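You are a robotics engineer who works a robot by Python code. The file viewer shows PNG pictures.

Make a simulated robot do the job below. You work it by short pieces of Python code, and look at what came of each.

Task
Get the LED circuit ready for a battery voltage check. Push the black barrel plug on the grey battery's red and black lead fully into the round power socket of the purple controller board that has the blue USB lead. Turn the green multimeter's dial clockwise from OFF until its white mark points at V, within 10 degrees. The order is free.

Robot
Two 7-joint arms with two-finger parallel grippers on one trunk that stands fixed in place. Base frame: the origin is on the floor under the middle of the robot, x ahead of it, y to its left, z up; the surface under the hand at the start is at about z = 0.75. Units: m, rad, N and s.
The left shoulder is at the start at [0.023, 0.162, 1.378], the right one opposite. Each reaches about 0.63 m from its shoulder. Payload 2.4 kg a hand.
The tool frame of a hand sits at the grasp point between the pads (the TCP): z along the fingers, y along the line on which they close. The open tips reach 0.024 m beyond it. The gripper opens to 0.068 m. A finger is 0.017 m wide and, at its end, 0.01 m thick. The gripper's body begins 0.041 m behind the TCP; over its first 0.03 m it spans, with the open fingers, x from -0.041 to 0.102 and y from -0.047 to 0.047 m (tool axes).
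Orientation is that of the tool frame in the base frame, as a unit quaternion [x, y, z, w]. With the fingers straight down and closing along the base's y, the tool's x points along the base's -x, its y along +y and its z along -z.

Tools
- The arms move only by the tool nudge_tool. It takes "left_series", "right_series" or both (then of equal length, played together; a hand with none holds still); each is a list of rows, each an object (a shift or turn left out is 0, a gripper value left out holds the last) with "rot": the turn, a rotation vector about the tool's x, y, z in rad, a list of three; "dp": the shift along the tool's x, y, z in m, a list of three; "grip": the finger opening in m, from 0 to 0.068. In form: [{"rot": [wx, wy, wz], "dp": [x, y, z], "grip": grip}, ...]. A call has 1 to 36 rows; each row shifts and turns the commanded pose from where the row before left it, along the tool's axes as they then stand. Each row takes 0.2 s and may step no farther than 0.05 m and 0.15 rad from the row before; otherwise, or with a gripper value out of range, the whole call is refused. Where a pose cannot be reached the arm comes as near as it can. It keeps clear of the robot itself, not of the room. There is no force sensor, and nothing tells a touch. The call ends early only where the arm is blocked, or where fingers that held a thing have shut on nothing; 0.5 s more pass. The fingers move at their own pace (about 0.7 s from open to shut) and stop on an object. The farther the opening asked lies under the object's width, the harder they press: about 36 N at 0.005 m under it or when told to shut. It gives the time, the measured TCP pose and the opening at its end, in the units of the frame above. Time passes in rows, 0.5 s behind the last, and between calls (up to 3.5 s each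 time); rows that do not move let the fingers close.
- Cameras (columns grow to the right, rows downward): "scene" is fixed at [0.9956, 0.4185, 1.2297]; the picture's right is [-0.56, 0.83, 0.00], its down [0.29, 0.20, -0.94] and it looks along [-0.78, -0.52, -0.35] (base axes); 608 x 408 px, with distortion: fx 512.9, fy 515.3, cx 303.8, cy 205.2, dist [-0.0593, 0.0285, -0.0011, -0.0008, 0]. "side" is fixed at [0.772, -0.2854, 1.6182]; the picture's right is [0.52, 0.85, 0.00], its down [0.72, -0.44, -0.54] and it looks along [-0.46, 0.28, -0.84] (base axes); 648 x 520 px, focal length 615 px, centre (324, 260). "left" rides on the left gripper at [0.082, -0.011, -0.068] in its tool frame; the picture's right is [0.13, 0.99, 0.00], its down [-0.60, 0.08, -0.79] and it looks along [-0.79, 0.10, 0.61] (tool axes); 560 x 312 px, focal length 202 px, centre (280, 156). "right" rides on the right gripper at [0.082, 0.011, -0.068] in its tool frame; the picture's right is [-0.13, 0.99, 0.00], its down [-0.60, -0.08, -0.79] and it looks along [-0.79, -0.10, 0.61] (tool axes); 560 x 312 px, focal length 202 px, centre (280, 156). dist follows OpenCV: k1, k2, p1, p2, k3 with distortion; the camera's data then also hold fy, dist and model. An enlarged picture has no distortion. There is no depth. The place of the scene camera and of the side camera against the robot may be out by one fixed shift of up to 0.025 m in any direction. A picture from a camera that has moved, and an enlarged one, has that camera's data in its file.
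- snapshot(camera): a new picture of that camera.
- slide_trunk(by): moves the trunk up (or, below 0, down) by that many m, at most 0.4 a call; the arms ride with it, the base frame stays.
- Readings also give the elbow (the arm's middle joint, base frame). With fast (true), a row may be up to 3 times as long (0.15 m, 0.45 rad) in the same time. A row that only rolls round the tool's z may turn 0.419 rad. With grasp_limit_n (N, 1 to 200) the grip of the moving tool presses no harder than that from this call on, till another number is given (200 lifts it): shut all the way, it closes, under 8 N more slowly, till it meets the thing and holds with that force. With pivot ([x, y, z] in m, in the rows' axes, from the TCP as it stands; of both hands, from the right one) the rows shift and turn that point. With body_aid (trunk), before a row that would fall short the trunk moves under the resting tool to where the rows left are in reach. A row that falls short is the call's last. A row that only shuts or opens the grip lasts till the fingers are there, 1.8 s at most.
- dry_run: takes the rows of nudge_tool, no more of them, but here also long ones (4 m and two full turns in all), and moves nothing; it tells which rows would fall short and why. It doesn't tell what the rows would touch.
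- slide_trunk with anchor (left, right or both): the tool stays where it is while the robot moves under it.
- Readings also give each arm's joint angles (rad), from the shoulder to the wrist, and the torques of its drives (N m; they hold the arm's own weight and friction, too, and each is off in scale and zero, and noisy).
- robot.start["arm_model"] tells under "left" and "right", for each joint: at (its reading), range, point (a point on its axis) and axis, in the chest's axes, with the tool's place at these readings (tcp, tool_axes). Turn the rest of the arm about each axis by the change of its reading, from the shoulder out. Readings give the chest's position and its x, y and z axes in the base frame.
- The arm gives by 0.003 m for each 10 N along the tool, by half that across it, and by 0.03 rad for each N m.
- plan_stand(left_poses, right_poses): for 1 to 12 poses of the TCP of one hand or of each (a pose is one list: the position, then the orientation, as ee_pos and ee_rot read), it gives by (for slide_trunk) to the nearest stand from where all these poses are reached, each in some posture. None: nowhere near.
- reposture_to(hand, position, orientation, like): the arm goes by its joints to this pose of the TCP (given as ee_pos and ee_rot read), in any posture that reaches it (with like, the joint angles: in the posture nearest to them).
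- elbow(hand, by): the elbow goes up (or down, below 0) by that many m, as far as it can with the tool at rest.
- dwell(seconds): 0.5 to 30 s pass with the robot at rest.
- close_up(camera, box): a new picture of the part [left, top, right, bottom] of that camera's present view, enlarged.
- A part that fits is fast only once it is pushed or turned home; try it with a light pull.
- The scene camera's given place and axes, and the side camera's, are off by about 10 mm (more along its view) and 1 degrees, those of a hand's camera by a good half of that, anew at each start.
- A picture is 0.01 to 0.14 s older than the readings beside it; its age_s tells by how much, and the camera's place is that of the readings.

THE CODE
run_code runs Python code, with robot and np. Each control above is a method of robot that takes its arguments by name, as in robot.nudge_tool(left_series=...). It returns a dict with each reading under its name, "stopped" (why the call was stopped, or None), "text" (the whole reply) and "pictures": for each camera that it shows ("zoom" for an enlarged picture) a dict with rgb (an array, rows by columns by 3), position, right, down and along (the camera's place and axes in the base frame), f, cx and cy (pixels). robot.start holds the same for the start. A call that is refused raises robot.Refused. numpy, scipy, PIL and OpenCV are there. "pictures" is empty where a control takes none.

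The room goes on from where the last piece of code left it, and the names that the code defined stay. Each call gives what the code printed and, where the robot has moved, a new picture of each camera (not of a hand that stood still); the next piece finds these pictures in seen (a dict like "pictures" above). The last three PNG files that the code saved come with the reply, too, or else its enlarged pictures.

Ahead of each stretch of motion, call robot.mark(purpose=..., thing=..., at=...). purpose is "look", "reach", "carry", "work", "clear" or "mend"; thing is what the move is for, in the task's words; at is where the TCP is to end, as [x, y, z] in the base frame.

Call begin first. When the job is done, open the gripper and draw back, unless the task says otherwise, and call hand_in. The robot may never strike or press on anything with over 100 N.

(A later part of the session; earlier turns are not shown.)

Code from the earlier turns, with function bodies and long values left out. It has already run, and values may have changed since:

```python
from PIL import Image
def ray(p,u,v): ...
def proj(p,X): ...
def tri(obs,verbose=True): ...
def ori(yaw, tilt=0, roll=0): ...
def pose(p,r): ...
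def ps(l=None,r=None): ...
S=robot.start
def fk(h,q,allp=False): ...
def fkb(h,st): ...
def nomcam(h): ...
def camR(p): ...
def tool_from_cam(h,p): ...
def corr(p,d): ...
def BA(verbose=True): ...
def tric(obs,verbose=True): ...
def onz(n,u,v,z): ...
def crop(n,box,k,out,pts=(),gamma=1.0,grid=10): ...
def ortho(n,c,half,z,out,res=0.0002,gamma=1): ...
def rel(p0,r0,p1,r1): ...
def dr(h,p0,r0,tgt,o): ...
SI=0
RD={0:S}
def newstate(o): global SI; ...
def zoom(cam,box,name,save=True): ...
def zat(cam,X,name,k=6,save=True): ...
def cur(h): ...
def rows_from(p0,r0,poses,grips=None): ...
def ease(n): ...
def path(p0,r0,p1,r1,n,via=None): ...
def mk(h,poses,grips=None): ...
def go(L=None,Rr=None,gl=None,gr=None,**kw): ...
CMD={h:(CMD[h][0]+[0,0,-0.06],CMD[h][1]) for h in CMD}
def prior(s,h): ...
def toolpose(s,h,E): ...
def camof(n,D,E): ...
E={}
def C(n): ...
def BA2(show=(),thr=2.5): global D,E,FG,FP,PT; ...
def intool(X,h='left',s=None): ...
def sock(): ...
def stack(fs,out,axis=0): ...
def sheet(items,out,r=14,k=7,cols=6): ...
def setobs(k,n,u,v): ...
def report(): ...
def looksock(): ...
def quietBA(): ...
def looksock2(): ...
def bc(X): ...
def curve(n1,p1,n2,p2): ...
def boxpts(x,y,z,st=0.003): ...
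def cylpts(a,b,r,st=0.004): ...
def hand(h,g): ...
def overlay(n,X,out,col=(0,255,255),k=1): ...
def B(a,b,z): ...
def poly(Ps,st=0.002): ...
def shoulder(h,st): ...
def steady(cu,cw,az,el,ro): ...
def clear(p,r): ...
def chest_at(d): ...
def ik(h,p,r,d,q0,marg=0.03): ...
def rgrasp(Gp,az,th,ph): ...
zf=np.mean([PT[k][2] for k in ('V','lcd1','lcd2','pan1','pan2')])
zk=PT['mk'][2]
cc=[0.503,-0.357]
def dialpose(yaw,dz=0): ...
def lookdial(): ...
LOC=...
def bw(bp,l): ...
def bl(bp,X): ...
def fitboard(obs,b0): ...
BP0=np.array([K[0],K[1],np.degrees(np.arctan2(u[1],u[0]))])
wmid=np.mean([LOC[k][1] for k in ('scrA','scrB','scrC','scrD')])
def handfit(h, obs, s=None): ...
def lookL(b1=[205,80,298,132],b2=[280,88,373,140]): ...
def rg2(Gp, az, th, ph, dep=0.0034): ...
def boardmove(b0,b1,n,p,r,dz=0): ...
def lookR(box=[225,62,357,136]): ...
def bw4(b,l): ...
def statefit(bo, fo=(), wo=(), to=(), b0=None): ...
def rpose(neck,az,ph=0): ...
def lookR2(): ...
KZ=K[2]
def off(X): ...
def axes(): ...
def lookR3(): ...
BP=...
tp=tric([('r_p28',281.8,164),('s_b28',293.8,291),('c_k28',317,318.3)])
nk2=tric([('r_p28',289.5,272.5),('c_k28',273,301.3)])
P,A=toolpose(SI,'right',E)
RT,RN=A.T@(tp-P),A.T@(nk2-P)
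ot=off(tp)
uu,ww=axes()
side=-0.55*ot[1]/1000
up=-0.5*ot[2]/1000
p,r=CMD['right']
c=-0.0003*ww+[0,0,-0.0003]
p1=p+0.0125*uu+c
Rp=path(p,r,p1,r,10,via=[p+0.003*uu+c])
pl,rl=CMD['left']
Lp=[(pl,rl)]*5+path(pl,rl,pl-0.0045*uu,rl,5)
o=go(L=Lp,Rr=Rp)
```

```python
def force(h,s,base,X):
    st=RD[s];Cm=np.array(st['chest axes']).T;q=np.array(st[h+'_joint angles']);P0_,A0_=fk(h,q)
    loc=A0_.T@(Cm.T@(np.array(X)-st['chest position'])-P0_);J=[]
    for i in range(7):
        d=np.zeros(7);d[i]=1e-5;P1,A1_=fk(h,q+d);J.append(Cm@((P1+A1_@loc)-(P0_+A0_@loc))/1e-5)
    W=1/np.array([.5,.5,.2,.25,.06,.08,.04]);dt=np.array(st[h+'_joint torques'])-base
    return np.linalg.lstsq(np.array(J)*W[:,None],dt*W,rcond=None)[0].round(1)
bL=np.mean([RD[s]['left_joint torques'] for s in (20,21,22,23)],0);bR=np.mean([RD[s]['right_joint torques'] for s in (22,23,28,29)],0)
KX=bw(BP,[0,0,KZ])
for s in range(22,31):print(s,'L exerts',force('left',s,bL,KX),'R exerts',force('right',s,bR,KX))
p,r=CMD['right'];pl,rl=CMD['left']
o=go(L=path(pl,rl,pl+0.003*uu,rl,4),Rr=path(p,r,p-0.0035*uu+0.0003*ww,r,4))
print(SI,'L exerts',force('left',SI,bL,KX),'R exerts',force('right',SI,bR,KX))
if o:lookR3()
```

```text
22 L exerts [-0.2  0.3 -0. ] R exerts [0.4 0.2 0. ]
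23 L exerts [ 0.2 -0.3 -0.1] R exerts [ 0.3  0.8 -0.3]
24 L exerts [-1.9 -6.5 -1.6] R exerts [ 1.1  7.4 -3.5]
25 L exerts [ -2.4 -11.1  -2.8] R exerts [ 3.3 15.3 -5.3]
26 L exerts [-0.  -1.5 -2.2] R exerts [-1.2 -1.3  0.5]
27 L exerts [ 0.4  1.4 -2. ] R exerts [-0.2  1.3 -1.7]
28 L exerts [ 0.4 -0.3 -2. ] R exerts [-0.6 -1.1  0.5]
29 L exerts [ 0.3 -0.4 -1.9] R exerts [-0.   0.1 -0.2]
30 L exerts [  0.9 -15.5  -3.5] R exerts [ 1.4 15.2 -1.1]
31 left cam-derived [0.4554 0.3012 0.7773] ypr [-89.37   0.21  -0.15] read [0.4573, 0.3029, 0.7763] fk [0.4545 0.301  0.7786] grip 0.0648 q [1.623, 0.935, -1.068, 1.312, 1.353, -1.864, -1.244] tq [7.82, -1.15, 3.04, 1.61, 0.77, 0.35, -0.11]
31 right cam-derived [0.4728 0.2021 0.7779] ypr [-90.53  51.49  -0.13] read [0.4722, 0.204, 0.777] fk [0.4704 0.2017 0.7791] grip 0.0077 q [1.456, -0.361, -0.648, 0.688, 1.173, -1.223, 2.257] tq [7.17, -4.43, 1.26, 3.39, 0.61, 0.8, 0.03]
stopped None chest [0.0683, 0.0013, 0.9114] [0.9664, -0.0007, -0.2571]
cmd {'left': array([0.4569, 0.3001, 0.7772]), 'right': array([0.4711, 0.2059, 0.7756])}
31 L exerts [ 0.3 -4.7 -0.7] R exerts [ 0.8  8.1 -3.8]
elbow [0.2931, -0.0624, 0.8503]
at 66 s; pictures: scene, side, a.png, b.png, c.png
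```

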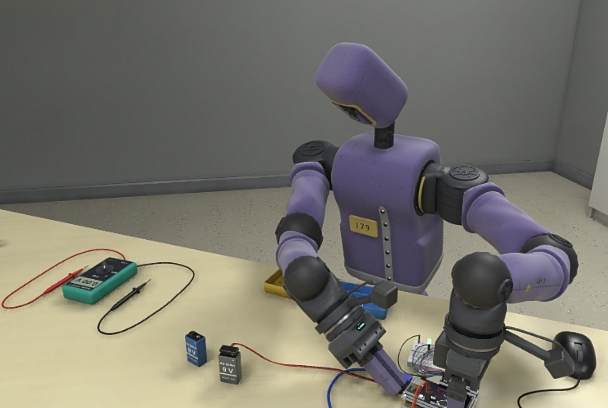

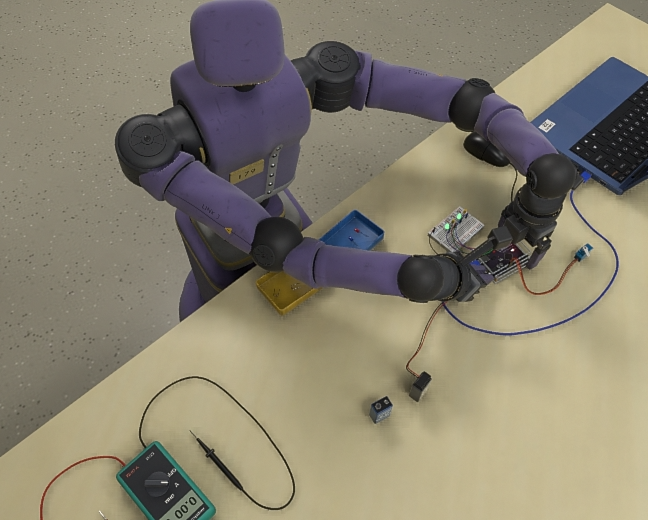

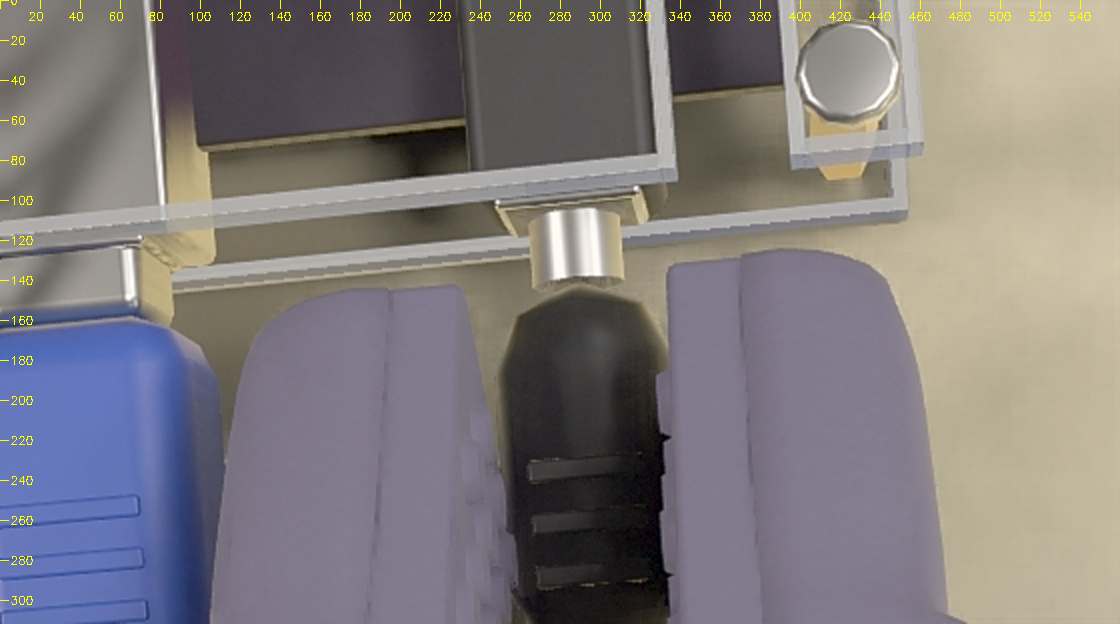

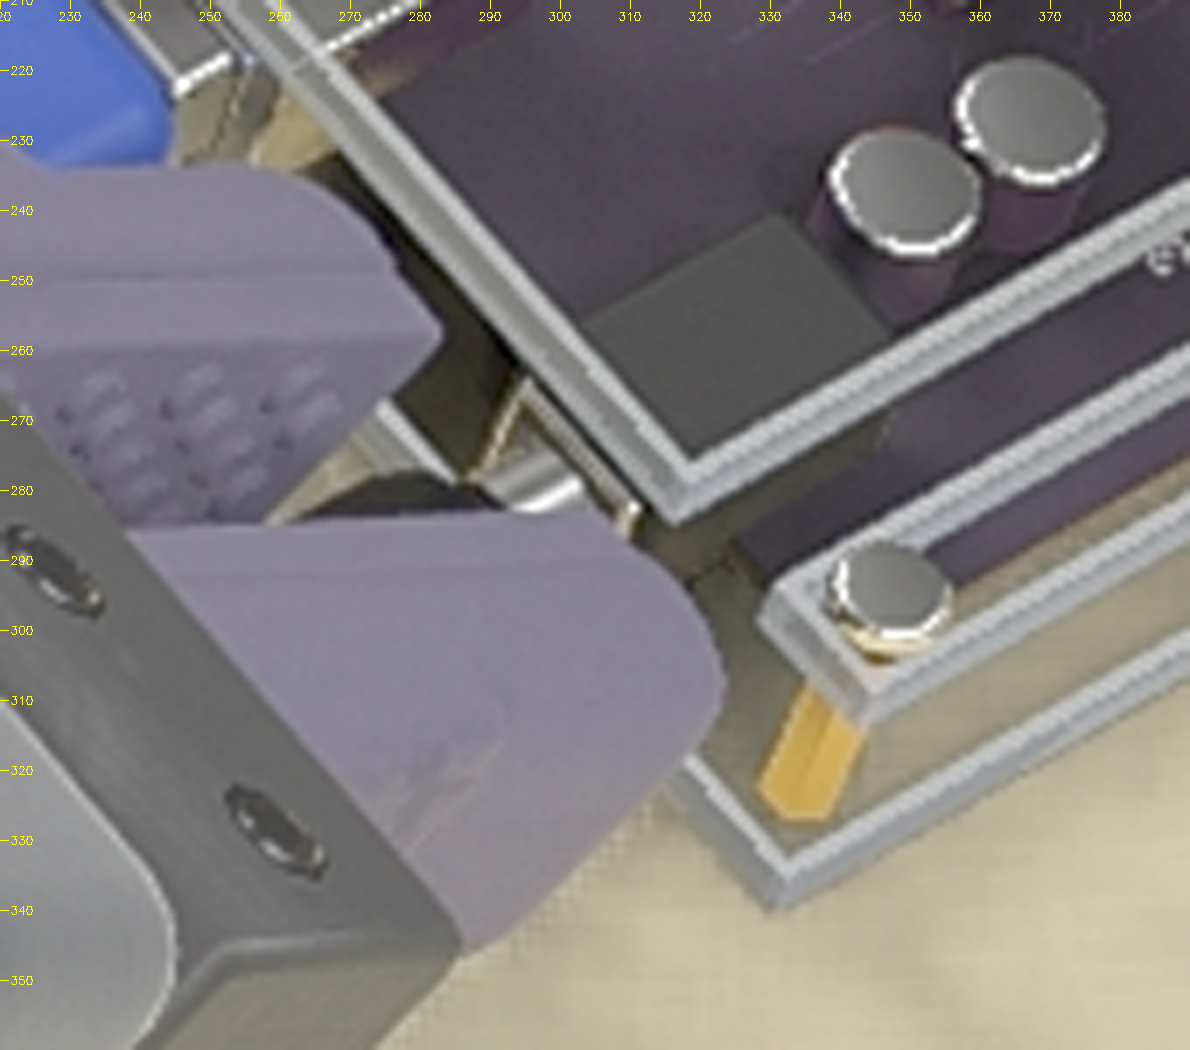

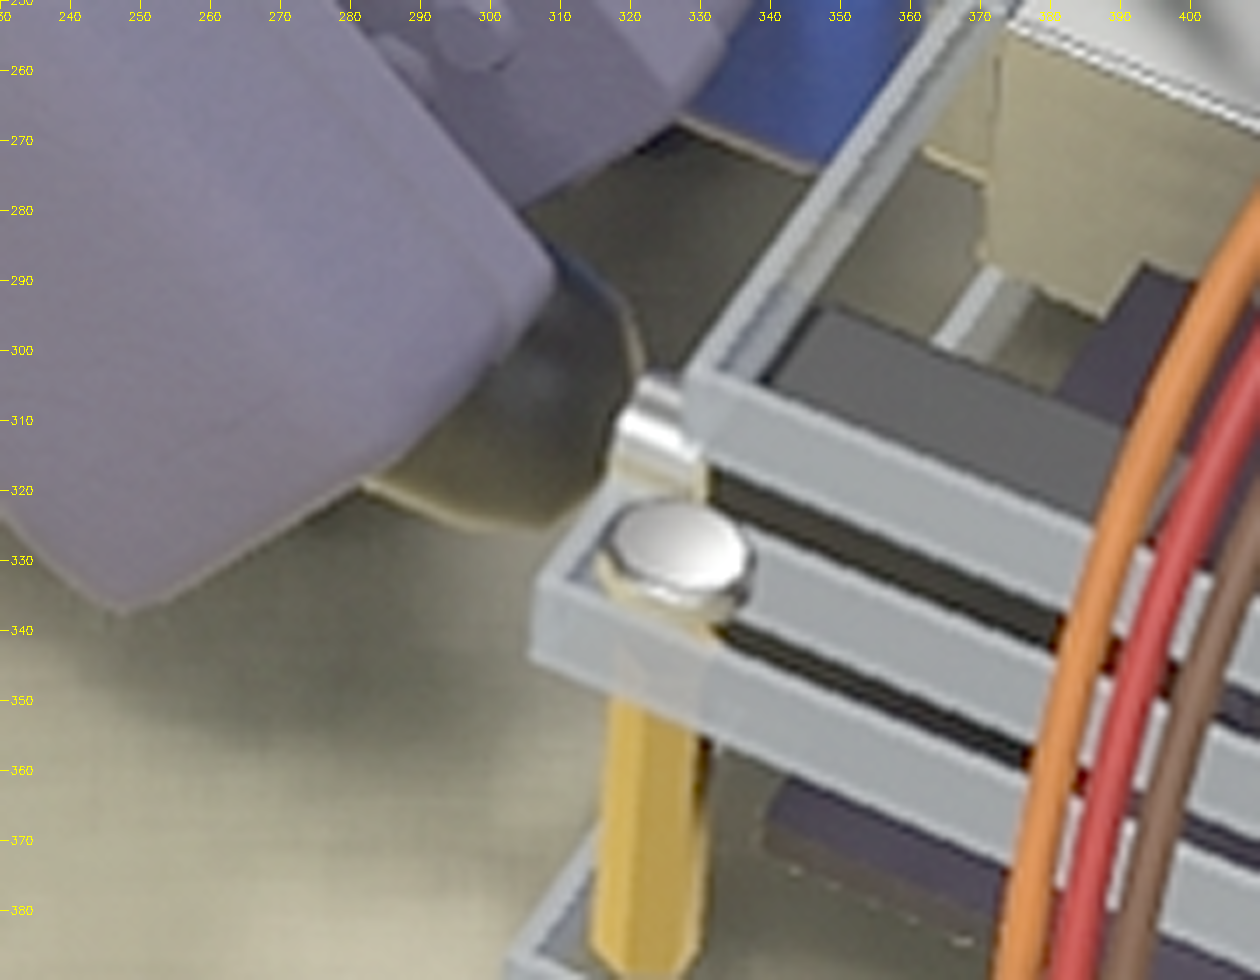

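```python
p,r=CMD['right'];pl,rl=CMD['left']
robot.mark(purpose='work',thing='black barrel plug, light pull to check it holds',at=[float(x) for x in p-0.003*uu+[0.0015,0,0.0015]])
p1=p+[0,0,0.001]
o=go(L=[(pl,rl)]*3,Rr=path(p,r,p1,r,3),gl=[0.068,None,None])
print(SI,'L exerts',force('left',SI,bL,KX),'R exerts',force('right',SI,bR,KX))
lookR3()
```

```text
32 left cam-derived [0.4558 0.3004 0.7774] ypr [-89.29  -0.31   0.09] read [0.4559, 0.3004, 0.7765] fk [0.454  0.2995 0.7791] grip 0.0682 q [1.62, 0.939, -1.063, 1.323, 1.361, -1.861, -1.239] tq [8.07, 0.25, 3.2, 0.77, 0.01, 0.01, -0.05]
32 right cam-derived [0.4733 0.2059 0.7778] ypr [-90.52  51.82  -0.23] read [0.4731, 0.2054, 0.7777] fk [0.4703 0.2044 0.7791] grip 0.0077 q [1.463, -0.372, -0.642, 0.665, 1.176, -1.216, 2.246] tq [8.12, -1.17, 1.58, 3.48, 0.29, 0.42, 0.06]
stopped None chest [0.0685, 0.0016, 0.9114] [0.9663, -0.0006, -0.2572]
cmd {'left': array([0.4569, 0.3001, 0.7772]), 'right': array([0.4711, 0.2059, 0.7766])}
32 L exerts [-0.1  0.2  0.4] R exerts [ 0.2  0.2 -0.9]
elbow [0.2947, -0.0603, 0.848]
at 67 s; pictures: scene, left, side, a.png, b.png, c.png
```

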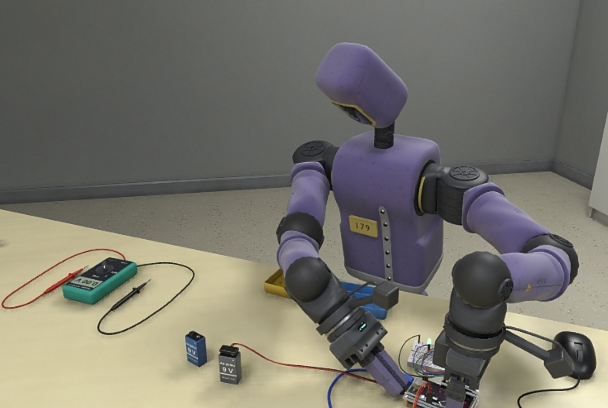

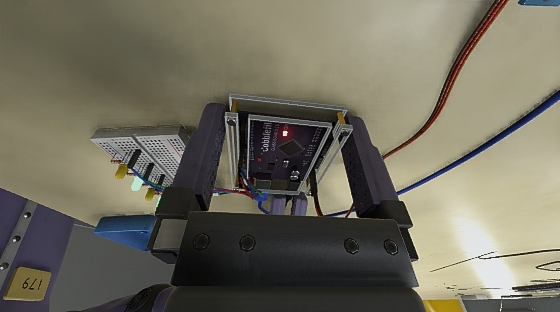

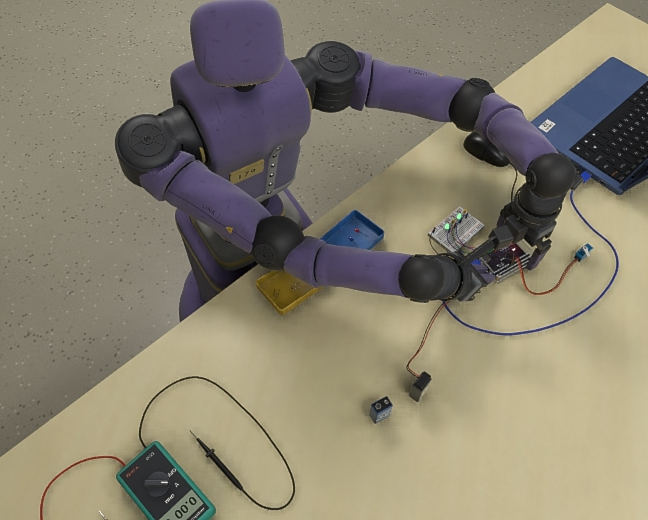

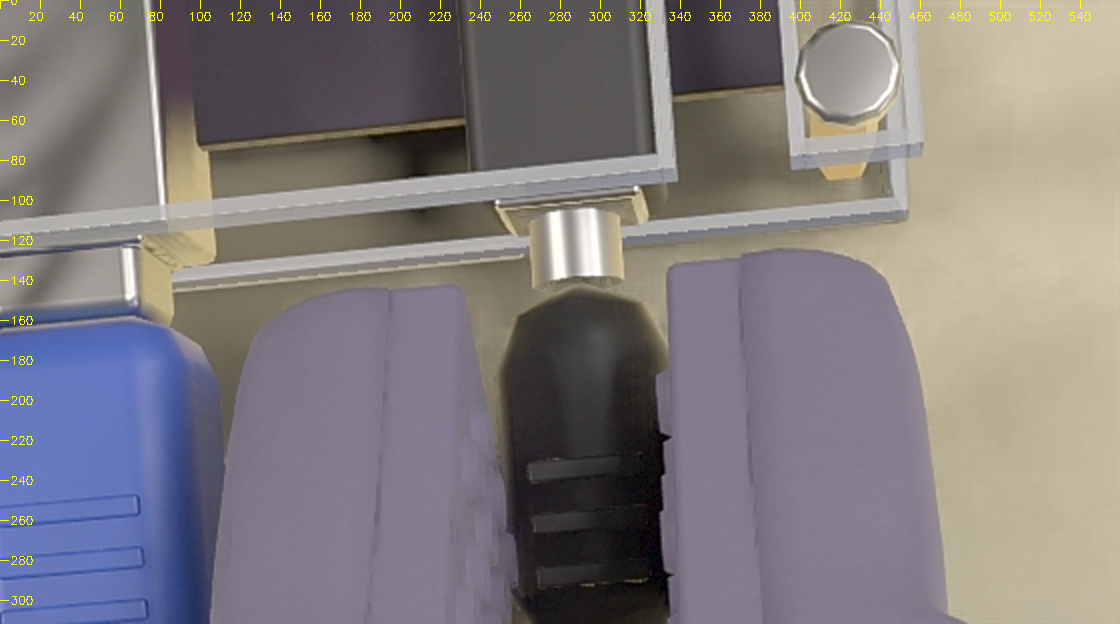

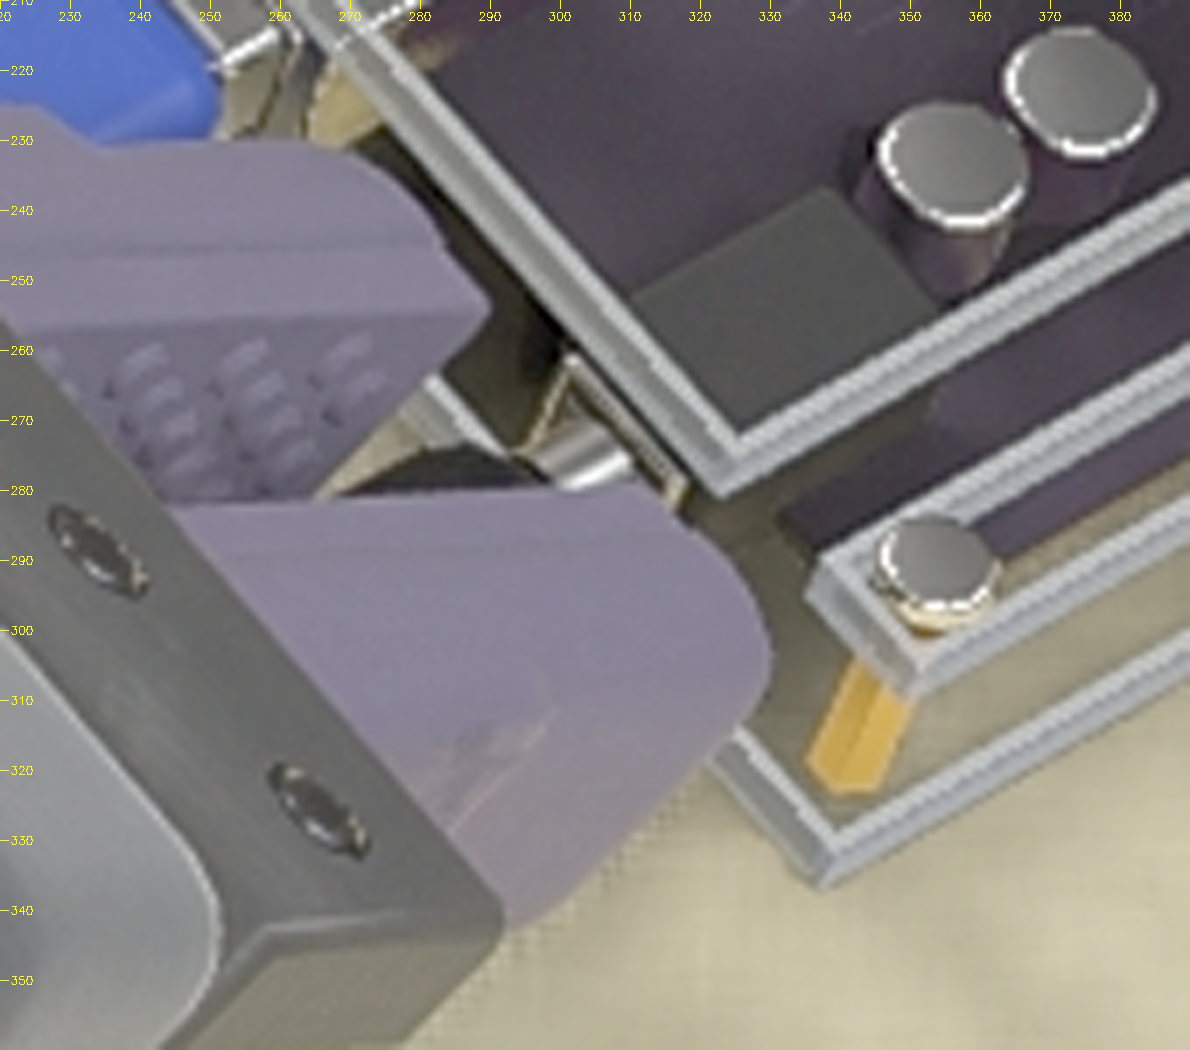

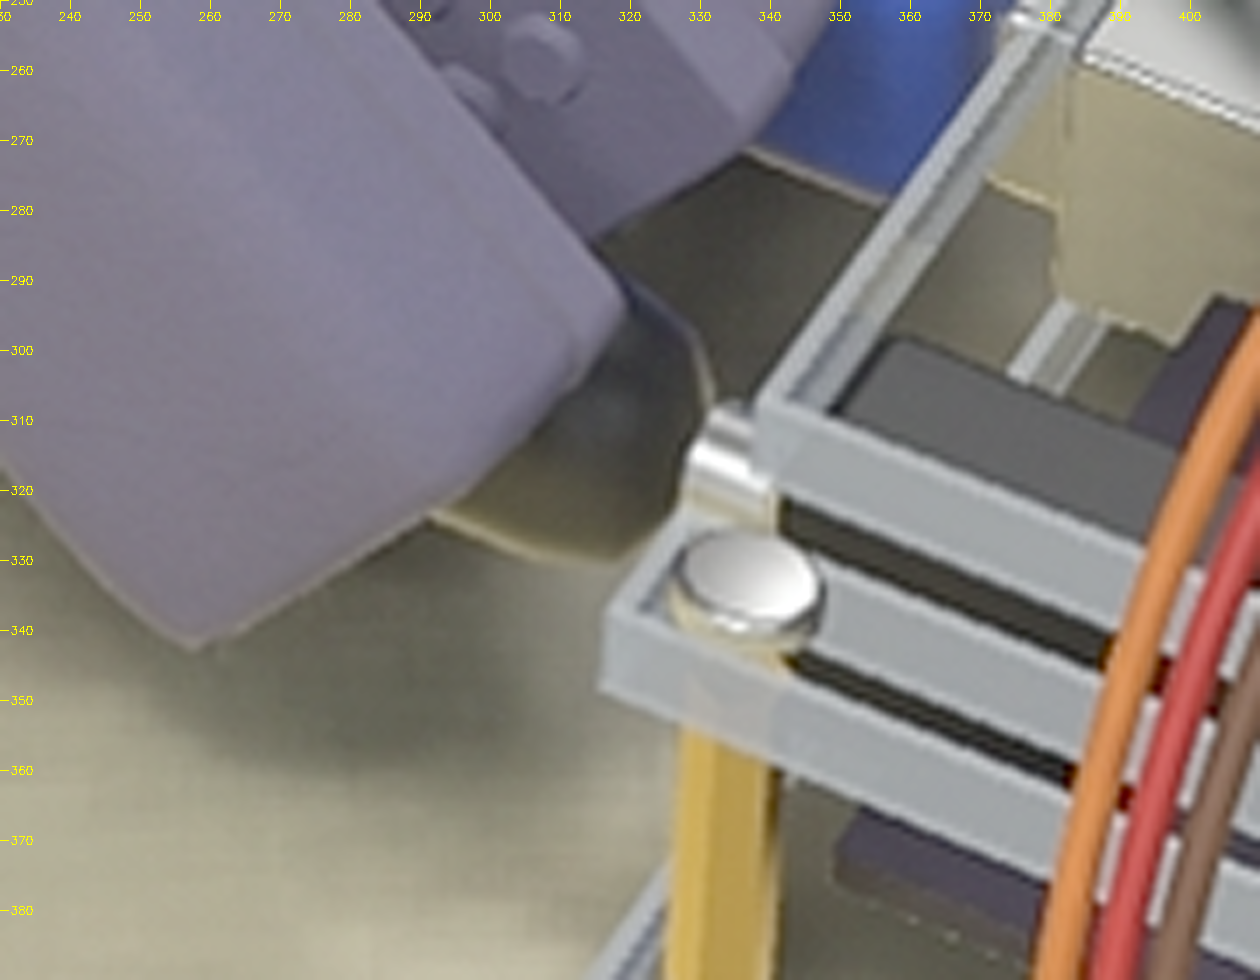

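```python
p,r=CMD['right']
o=go(Rr=path(p,r,p-0.003*uu+[0,0,0.0003],r,4))
print(SI,'L exerts',force('left',SI,bL,KX),'R exerts',force('right',SI,bR,KX))
lookR3()
```

```text
33 left cam-derived [0.4559 0.3002 0.7775] ypr [-89.3   -0.31   0.09] read [0.456, 0.3002, 0.7767] fk [0.4542 0.2993 0.779 ] grip 0.0682 q [1.62, 0.939, -1.063, 1.325, 1.361, -1.861, -1.237] tq [7.9, 0.94, 3.05, 0.84, 0.0, 0.07, -0.05]
33 right cam-derived [0.4718 0.2014 0.7766] ypr [-90.49  51.64  -0.13] read [0.4723, 0.2024, 0.7766] fk [0.4693 0.2017 0.779 ] grip 0.0077 q [1.442, -0.353, -0.649, 0.717, 1.169, -1.227, 2.269] tq [8.14, -1.43, 2.03, 2.72, 0.37, 0.27, -0.05]
stopped None chest [0.0687, 0.0018, 0.9114] [0.9663, -0.0006, -0.2575]
cmd {'left': array([0.4569, 0.3001, 0.7772]), 'right': array([0.4711, 0.2029, 0.7769])}
33 L exerts [ 0.1  0.1 -0. ] R exerts [-0.5 -0.9 -0.5]
elbow [0.291, -0.0637, 0.8441]
at 68 s; pictures: scene, side, a.png, b.png, c.png
```

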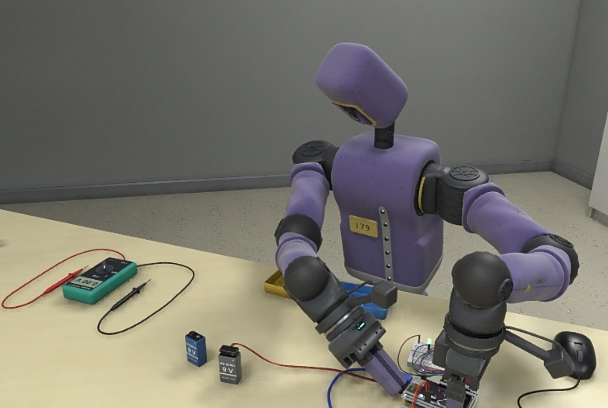

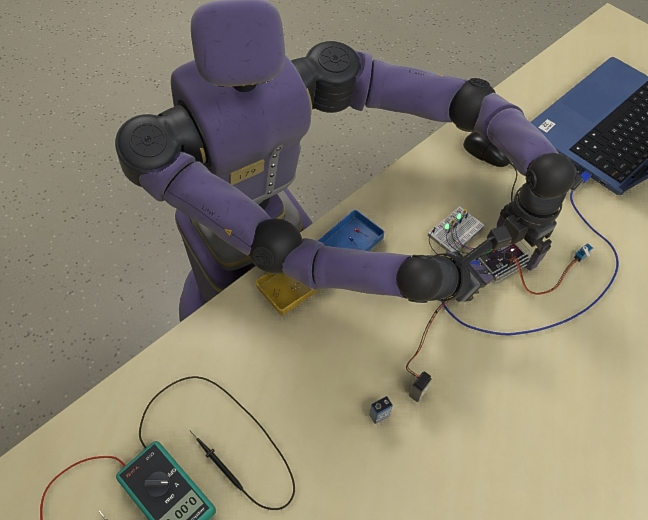

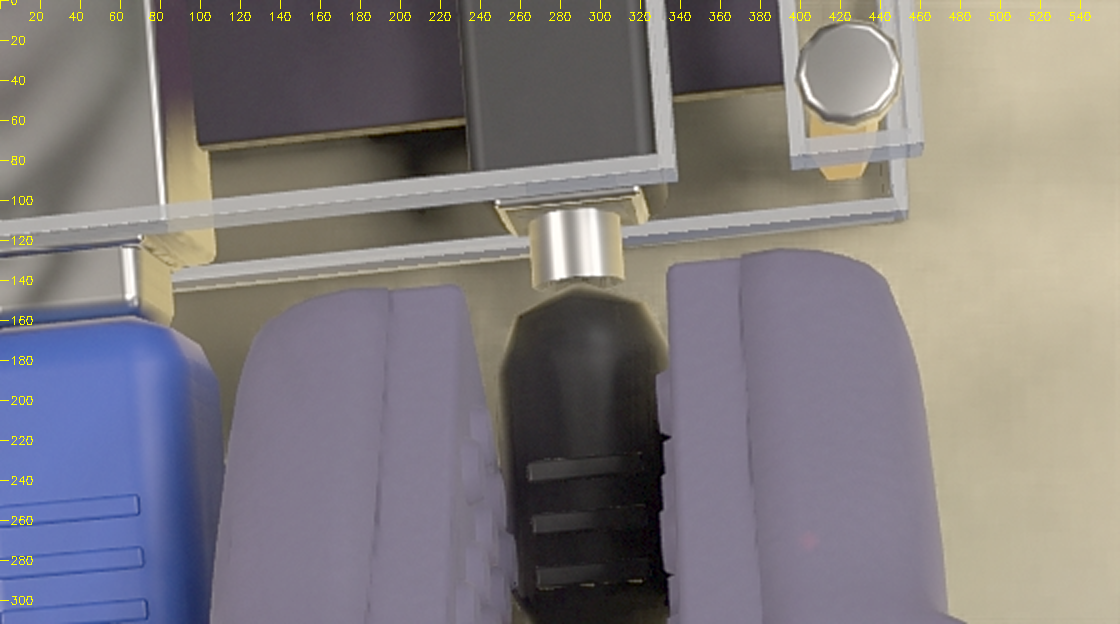

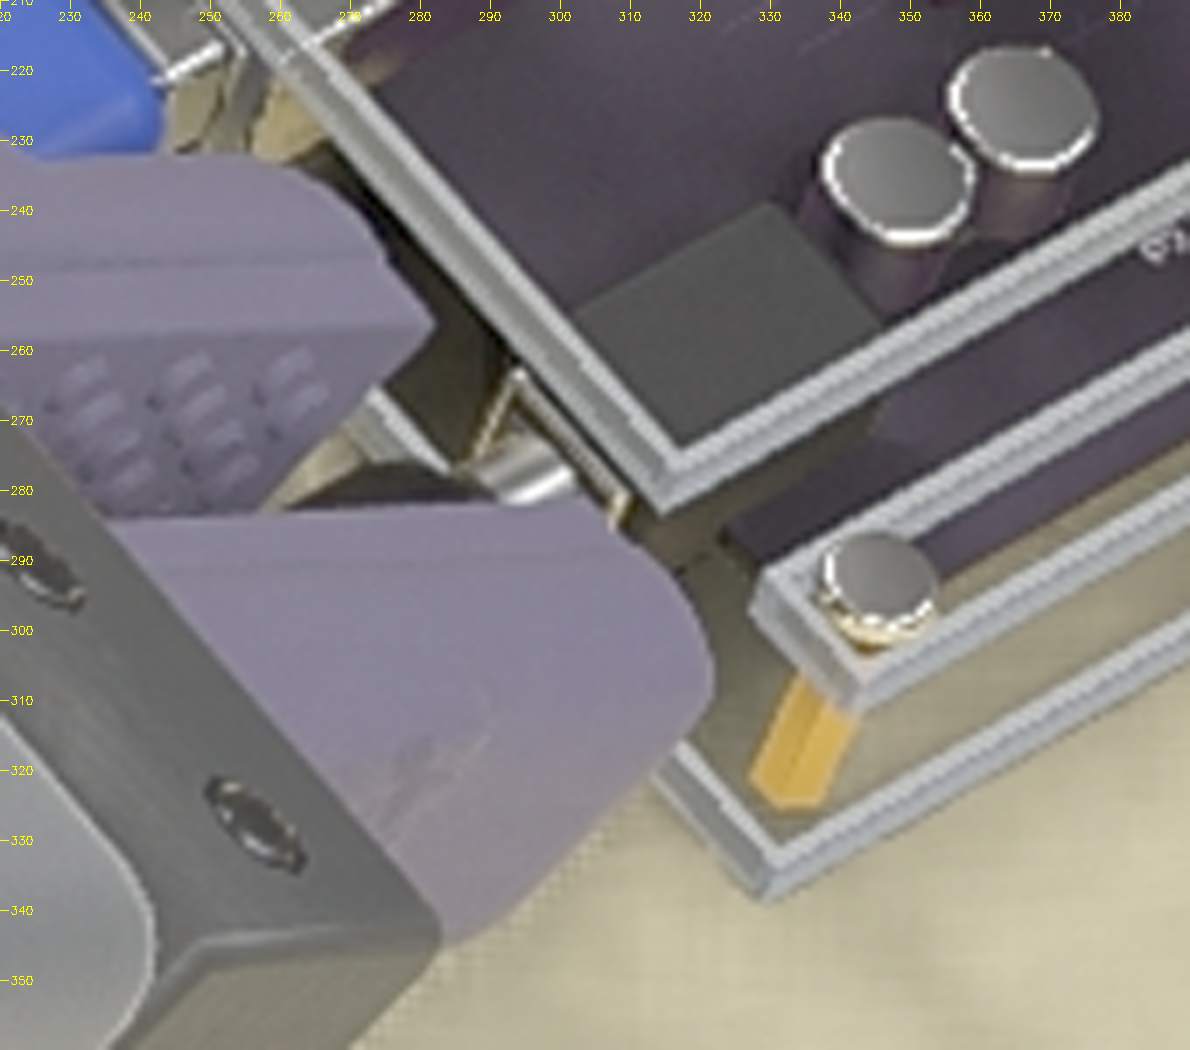

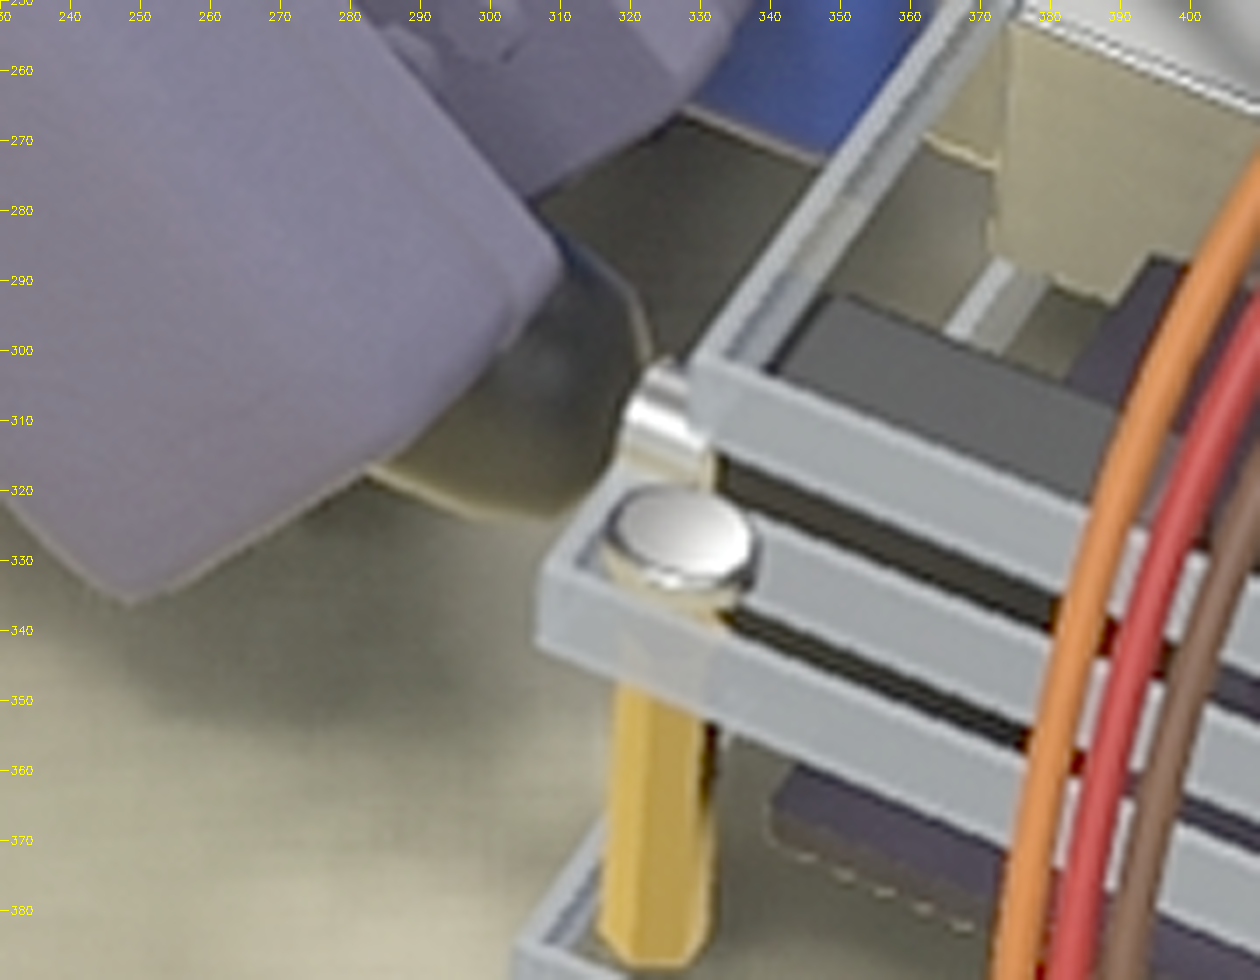

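```python
p,r=CMD['right'];pl,rl=CMD['left']
pe=np.array([0.474,0.16,0.855]);le=pl+[0.003,0.025,0.07]
Rp=[(p,r)]*3+path(p,r,pe,r,14,via=[p+[0,0,0.03],p+[0,-0.002,0.06]])
Lp=[(pl,rl)]*3+path(pl,rl,le,rl,14,via=[pl+[0,0,0.03],pl+[0,0,0.06]])
robot.mark(purpose='clear',thing='black barrel plug and purple controller board',at=[float(x) for x in pe])
o=go(L=Lp,Rr=Rp,gr=[0.0135]+[None]*16)
if o:
    s=SI
    zoom('side',[440,215,548,305],f's_b{s}');zoom('scene',[350,340,451,408],f'c_k{s}');zat('right',KX+[0,-0.008,0],f'r_p{s}',k=5)
```

```text
34 left cam-derived [0.4599 0.3247 0.8477] ypr [-89.39  -0.28   0.12] read [0.4615, 0.3259, 0.8477] fk [0.4587 0.3247 0.8499] grip 0.0682 q [1.936, 0.897, -1.241, 1.087, 1.433, -1.963, -1.388] tq [7.99, -0.88, 2.68, 0.92, -0.01, 0.05, -0.01]
34 right cam-derived [0.4749 0.1584 0.8555] ypr [-90.57  51.73  -0.27] read [0.4758, 0.1575, 0.8554] fk [0.4726 0.1572 0.8579] grip 0.0141 q [1.543, -0.227, -0.572, 0.944, 1.216, -1.449, 2.44] tq [9.38, -1.75, 2.51, 2.62, 0.4, 0.5, -0.03]
stopped None chest [0.0688, 0.0016, 0.9119] [0.9664, -0.0006, -0.2572]
cmd {'left': array([0.4599, 0.3251, 0.8472]), 'right': array([0.474, 0.16 , 0.855])}
at 72 s; pictures: scene, right, left, side, s_b34.png, c_k34.png, r_p34.png
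```

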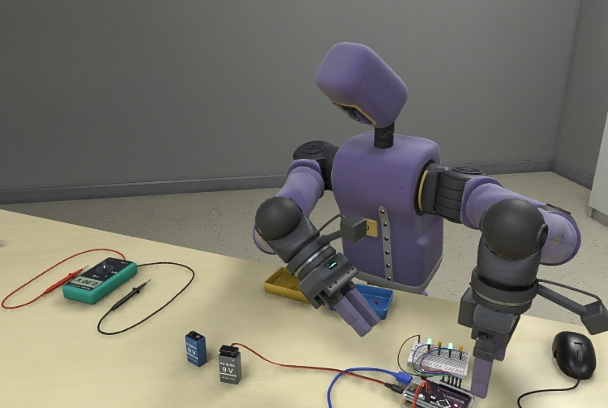

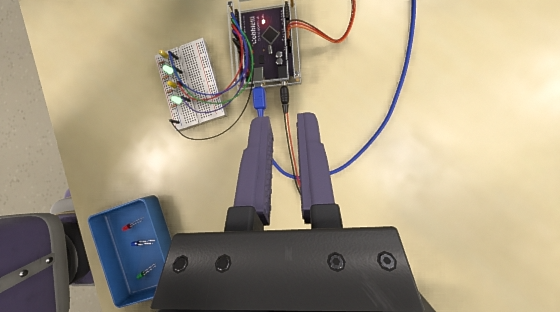

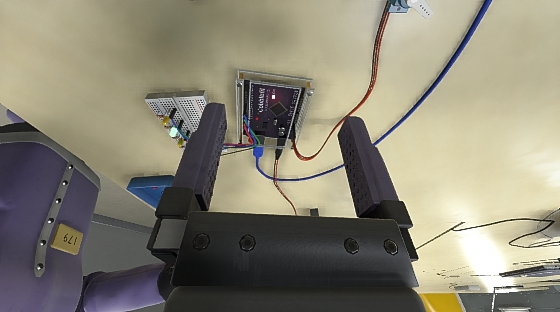

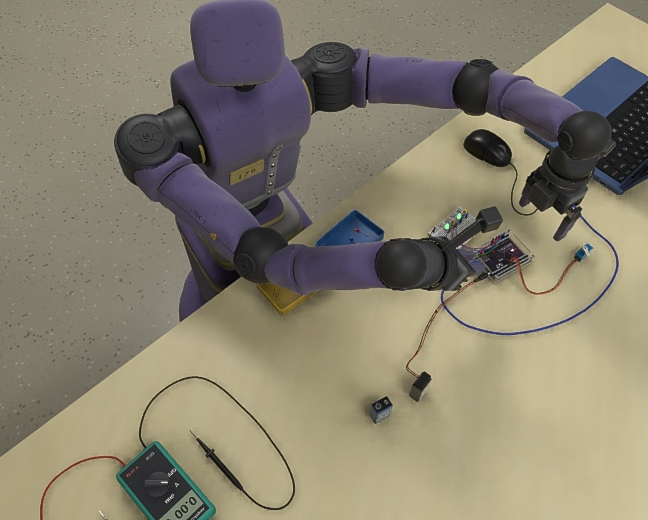

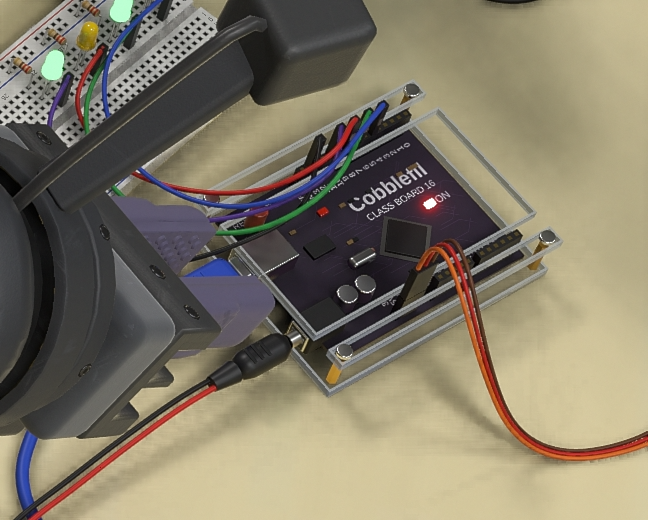

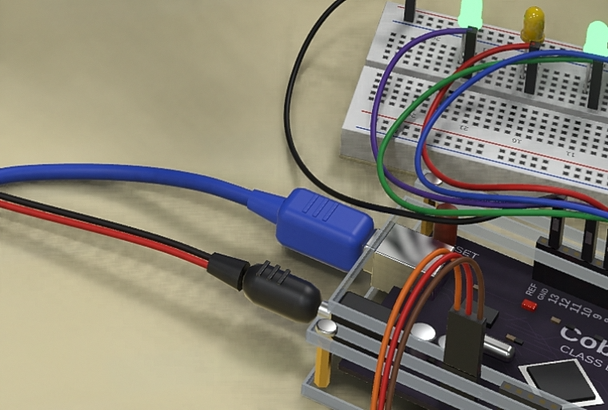

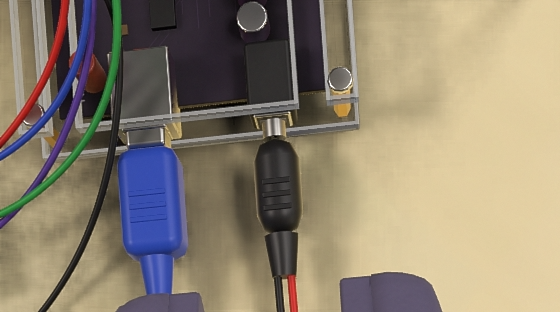

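```python
BF=fitboard([('scrB','s_b34',412,91),('scrC','s_b34',547,236),('scrD','s_b34',344.5,351),('scrD','c_k34',326.5,326.5)],BP[:3])
cen=[0.04,wmid,0];print('board moved',np.linalg.norm(bw(BF,cen)-bw(BP0,cen)),'turned',BF[2]-BP0[2])
handfit('right',[(bw(BF,LOC['scrD']),'r_p34',340,77.5),(bw(BF,LOC['cap1']),'r_p34',252,16)])
print('tail',bl(BF,tric([('r_p34',285,277),('s_b34',213,384),('c_k34',209,262)])),'socket z',KZ)
print('neck',bl(BF,onz('r_p34',275,138,KZ)),'usb body',bl(BF,onz('r_p34',147,147,0.7635)))
zoom('side',[105,430,213,520],'s_mmF',save=False)
a=ortho('s_mmF',cc,0.036,zf,None,res=0.00012,gamma=0.6);b=ortho('s_mmF',cc,0.036,zk,None,res=0.00012,gamma=0.6)
Image.fromarray(np.hstack([a,b])).save('a.png')
m=b[215:280,180:260].min(2)>200;ys,xs=np.nonzero(m);ev=np.linalg.eigh(np.cov(xs,ys))[1][:,1]
mv=a[160:215,100:145].min(2)>170;yv,xv=np.nonzero(mv)
print('mark az',np.degrees(np.arctan2(abs(ev[0]),abs(ev[1]))),'V az',np.degrees(np.arctan2(297-(100+xv.mean()),294-(160+yv.mean()))))
sn=robot.snapshot(camera='side')['pictures']['side']['rgb'];cn=robot.snapshot(camera='scene')['pictures']['scene']['rgb']
Image.fromarray(((sn.astype(int)+S['pictures']['side']['rgb'])//2).astype('u1')).resize((1296,1040)).save('b.png')
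Image.fromarray(((cn.astype(int)+S['pictures']['scene']['rgb'])//2).astype('u1')).resize((1216,816)).save('c.png')
```

```text
board [ 0.472   0.2309 89.4246] res [-0.7 -1.1  0.8  1.   0.2 -0.2 -0.2 -0.2]
board moved 0.013785568716584996 turned -12.051302663501772
right hand [0.4756 0.1575 0.8558] minus cmd [ 0.0016 -0.0025  0.0008] res [-0.   0.5  0.  -0.5]
[0.4719 0.2002 0.7599] [0.2, 0.2, 0.1]
tail [-30.73   0.19 759.93] socket z 0.7592127014944455
neck [ -3.6   -0.06 759.21] usb body [ -4.2  -24.64 763.5 ]
mark az 57.60480591589844 V az 58.15829752158137
at 72 s; pictures: a.png, b.png, c.png
```

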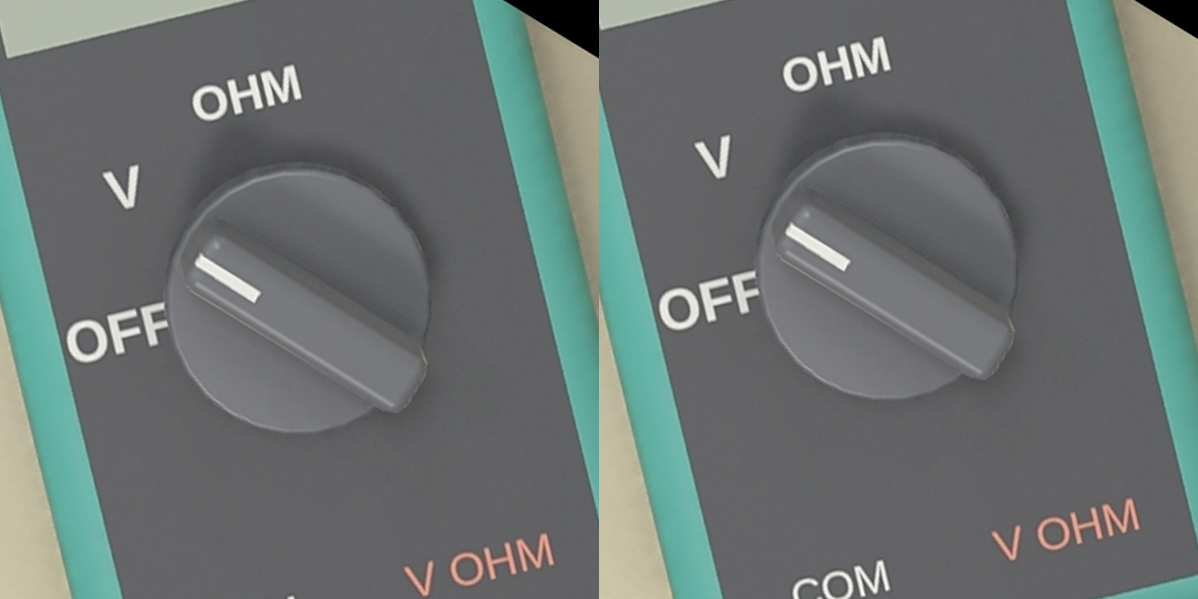

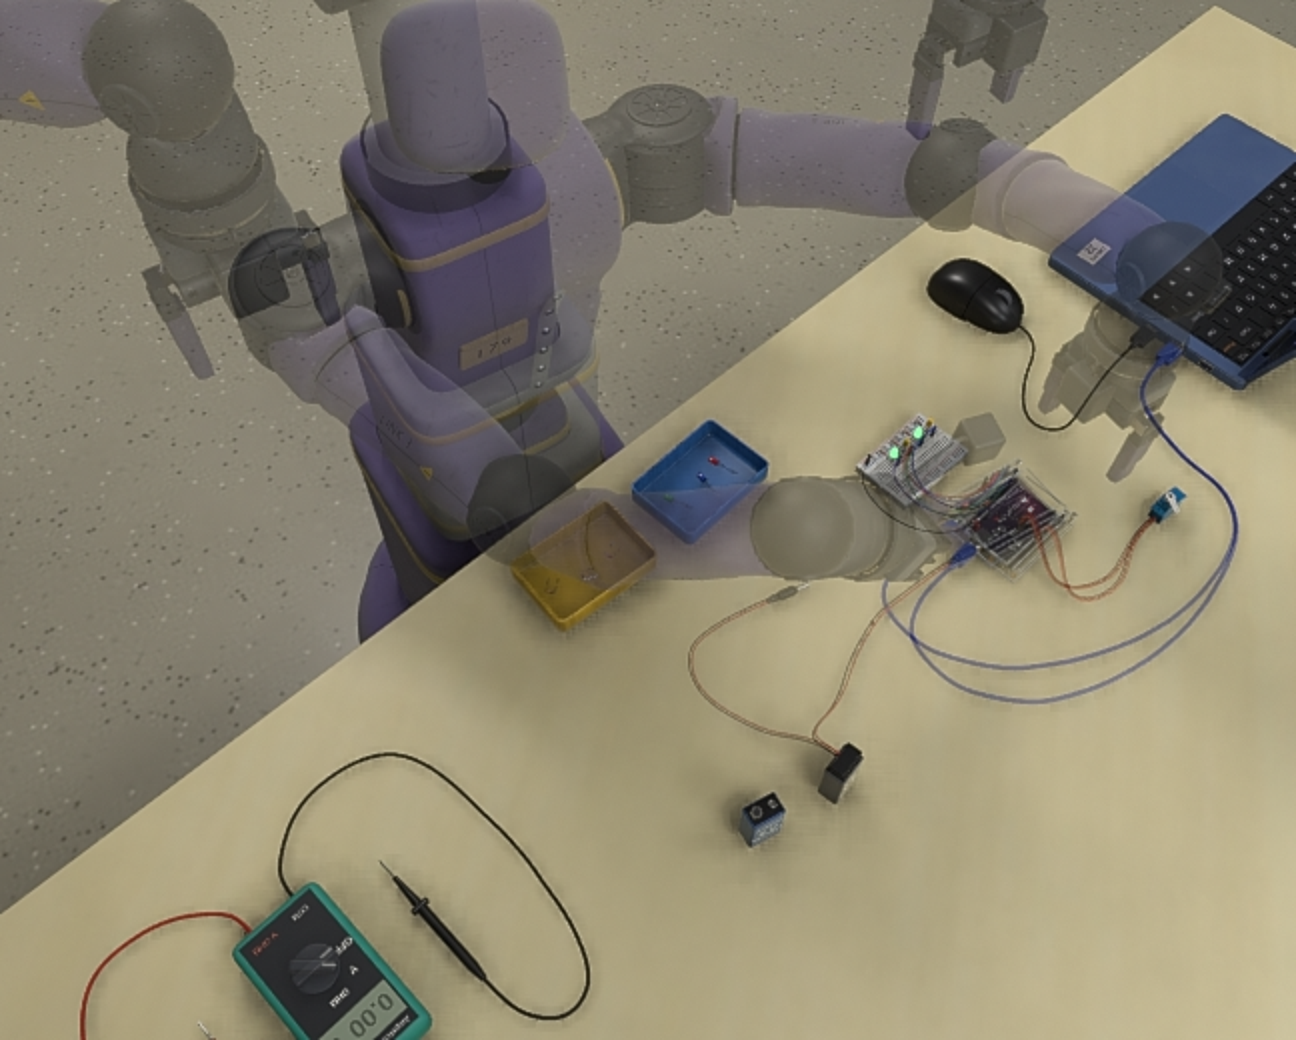

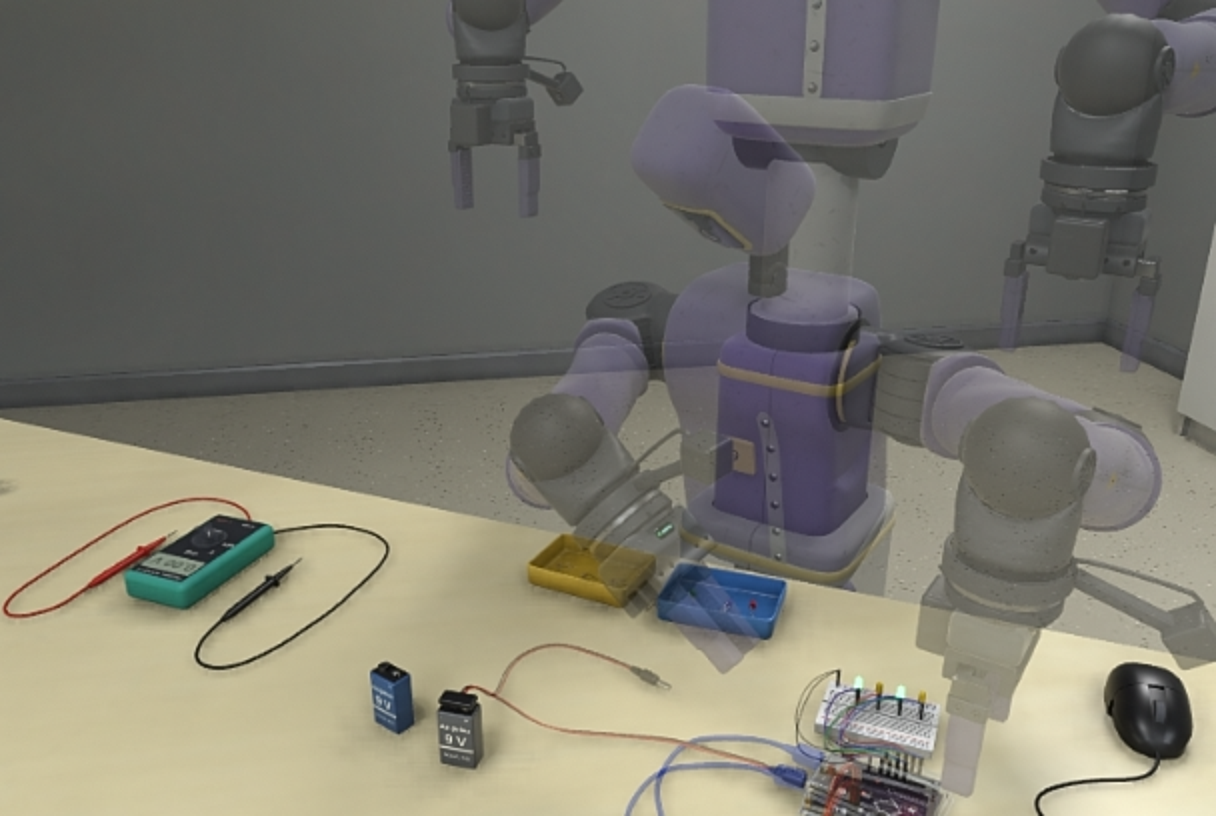

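Request:
hand_in()

```text
Handed in.
```

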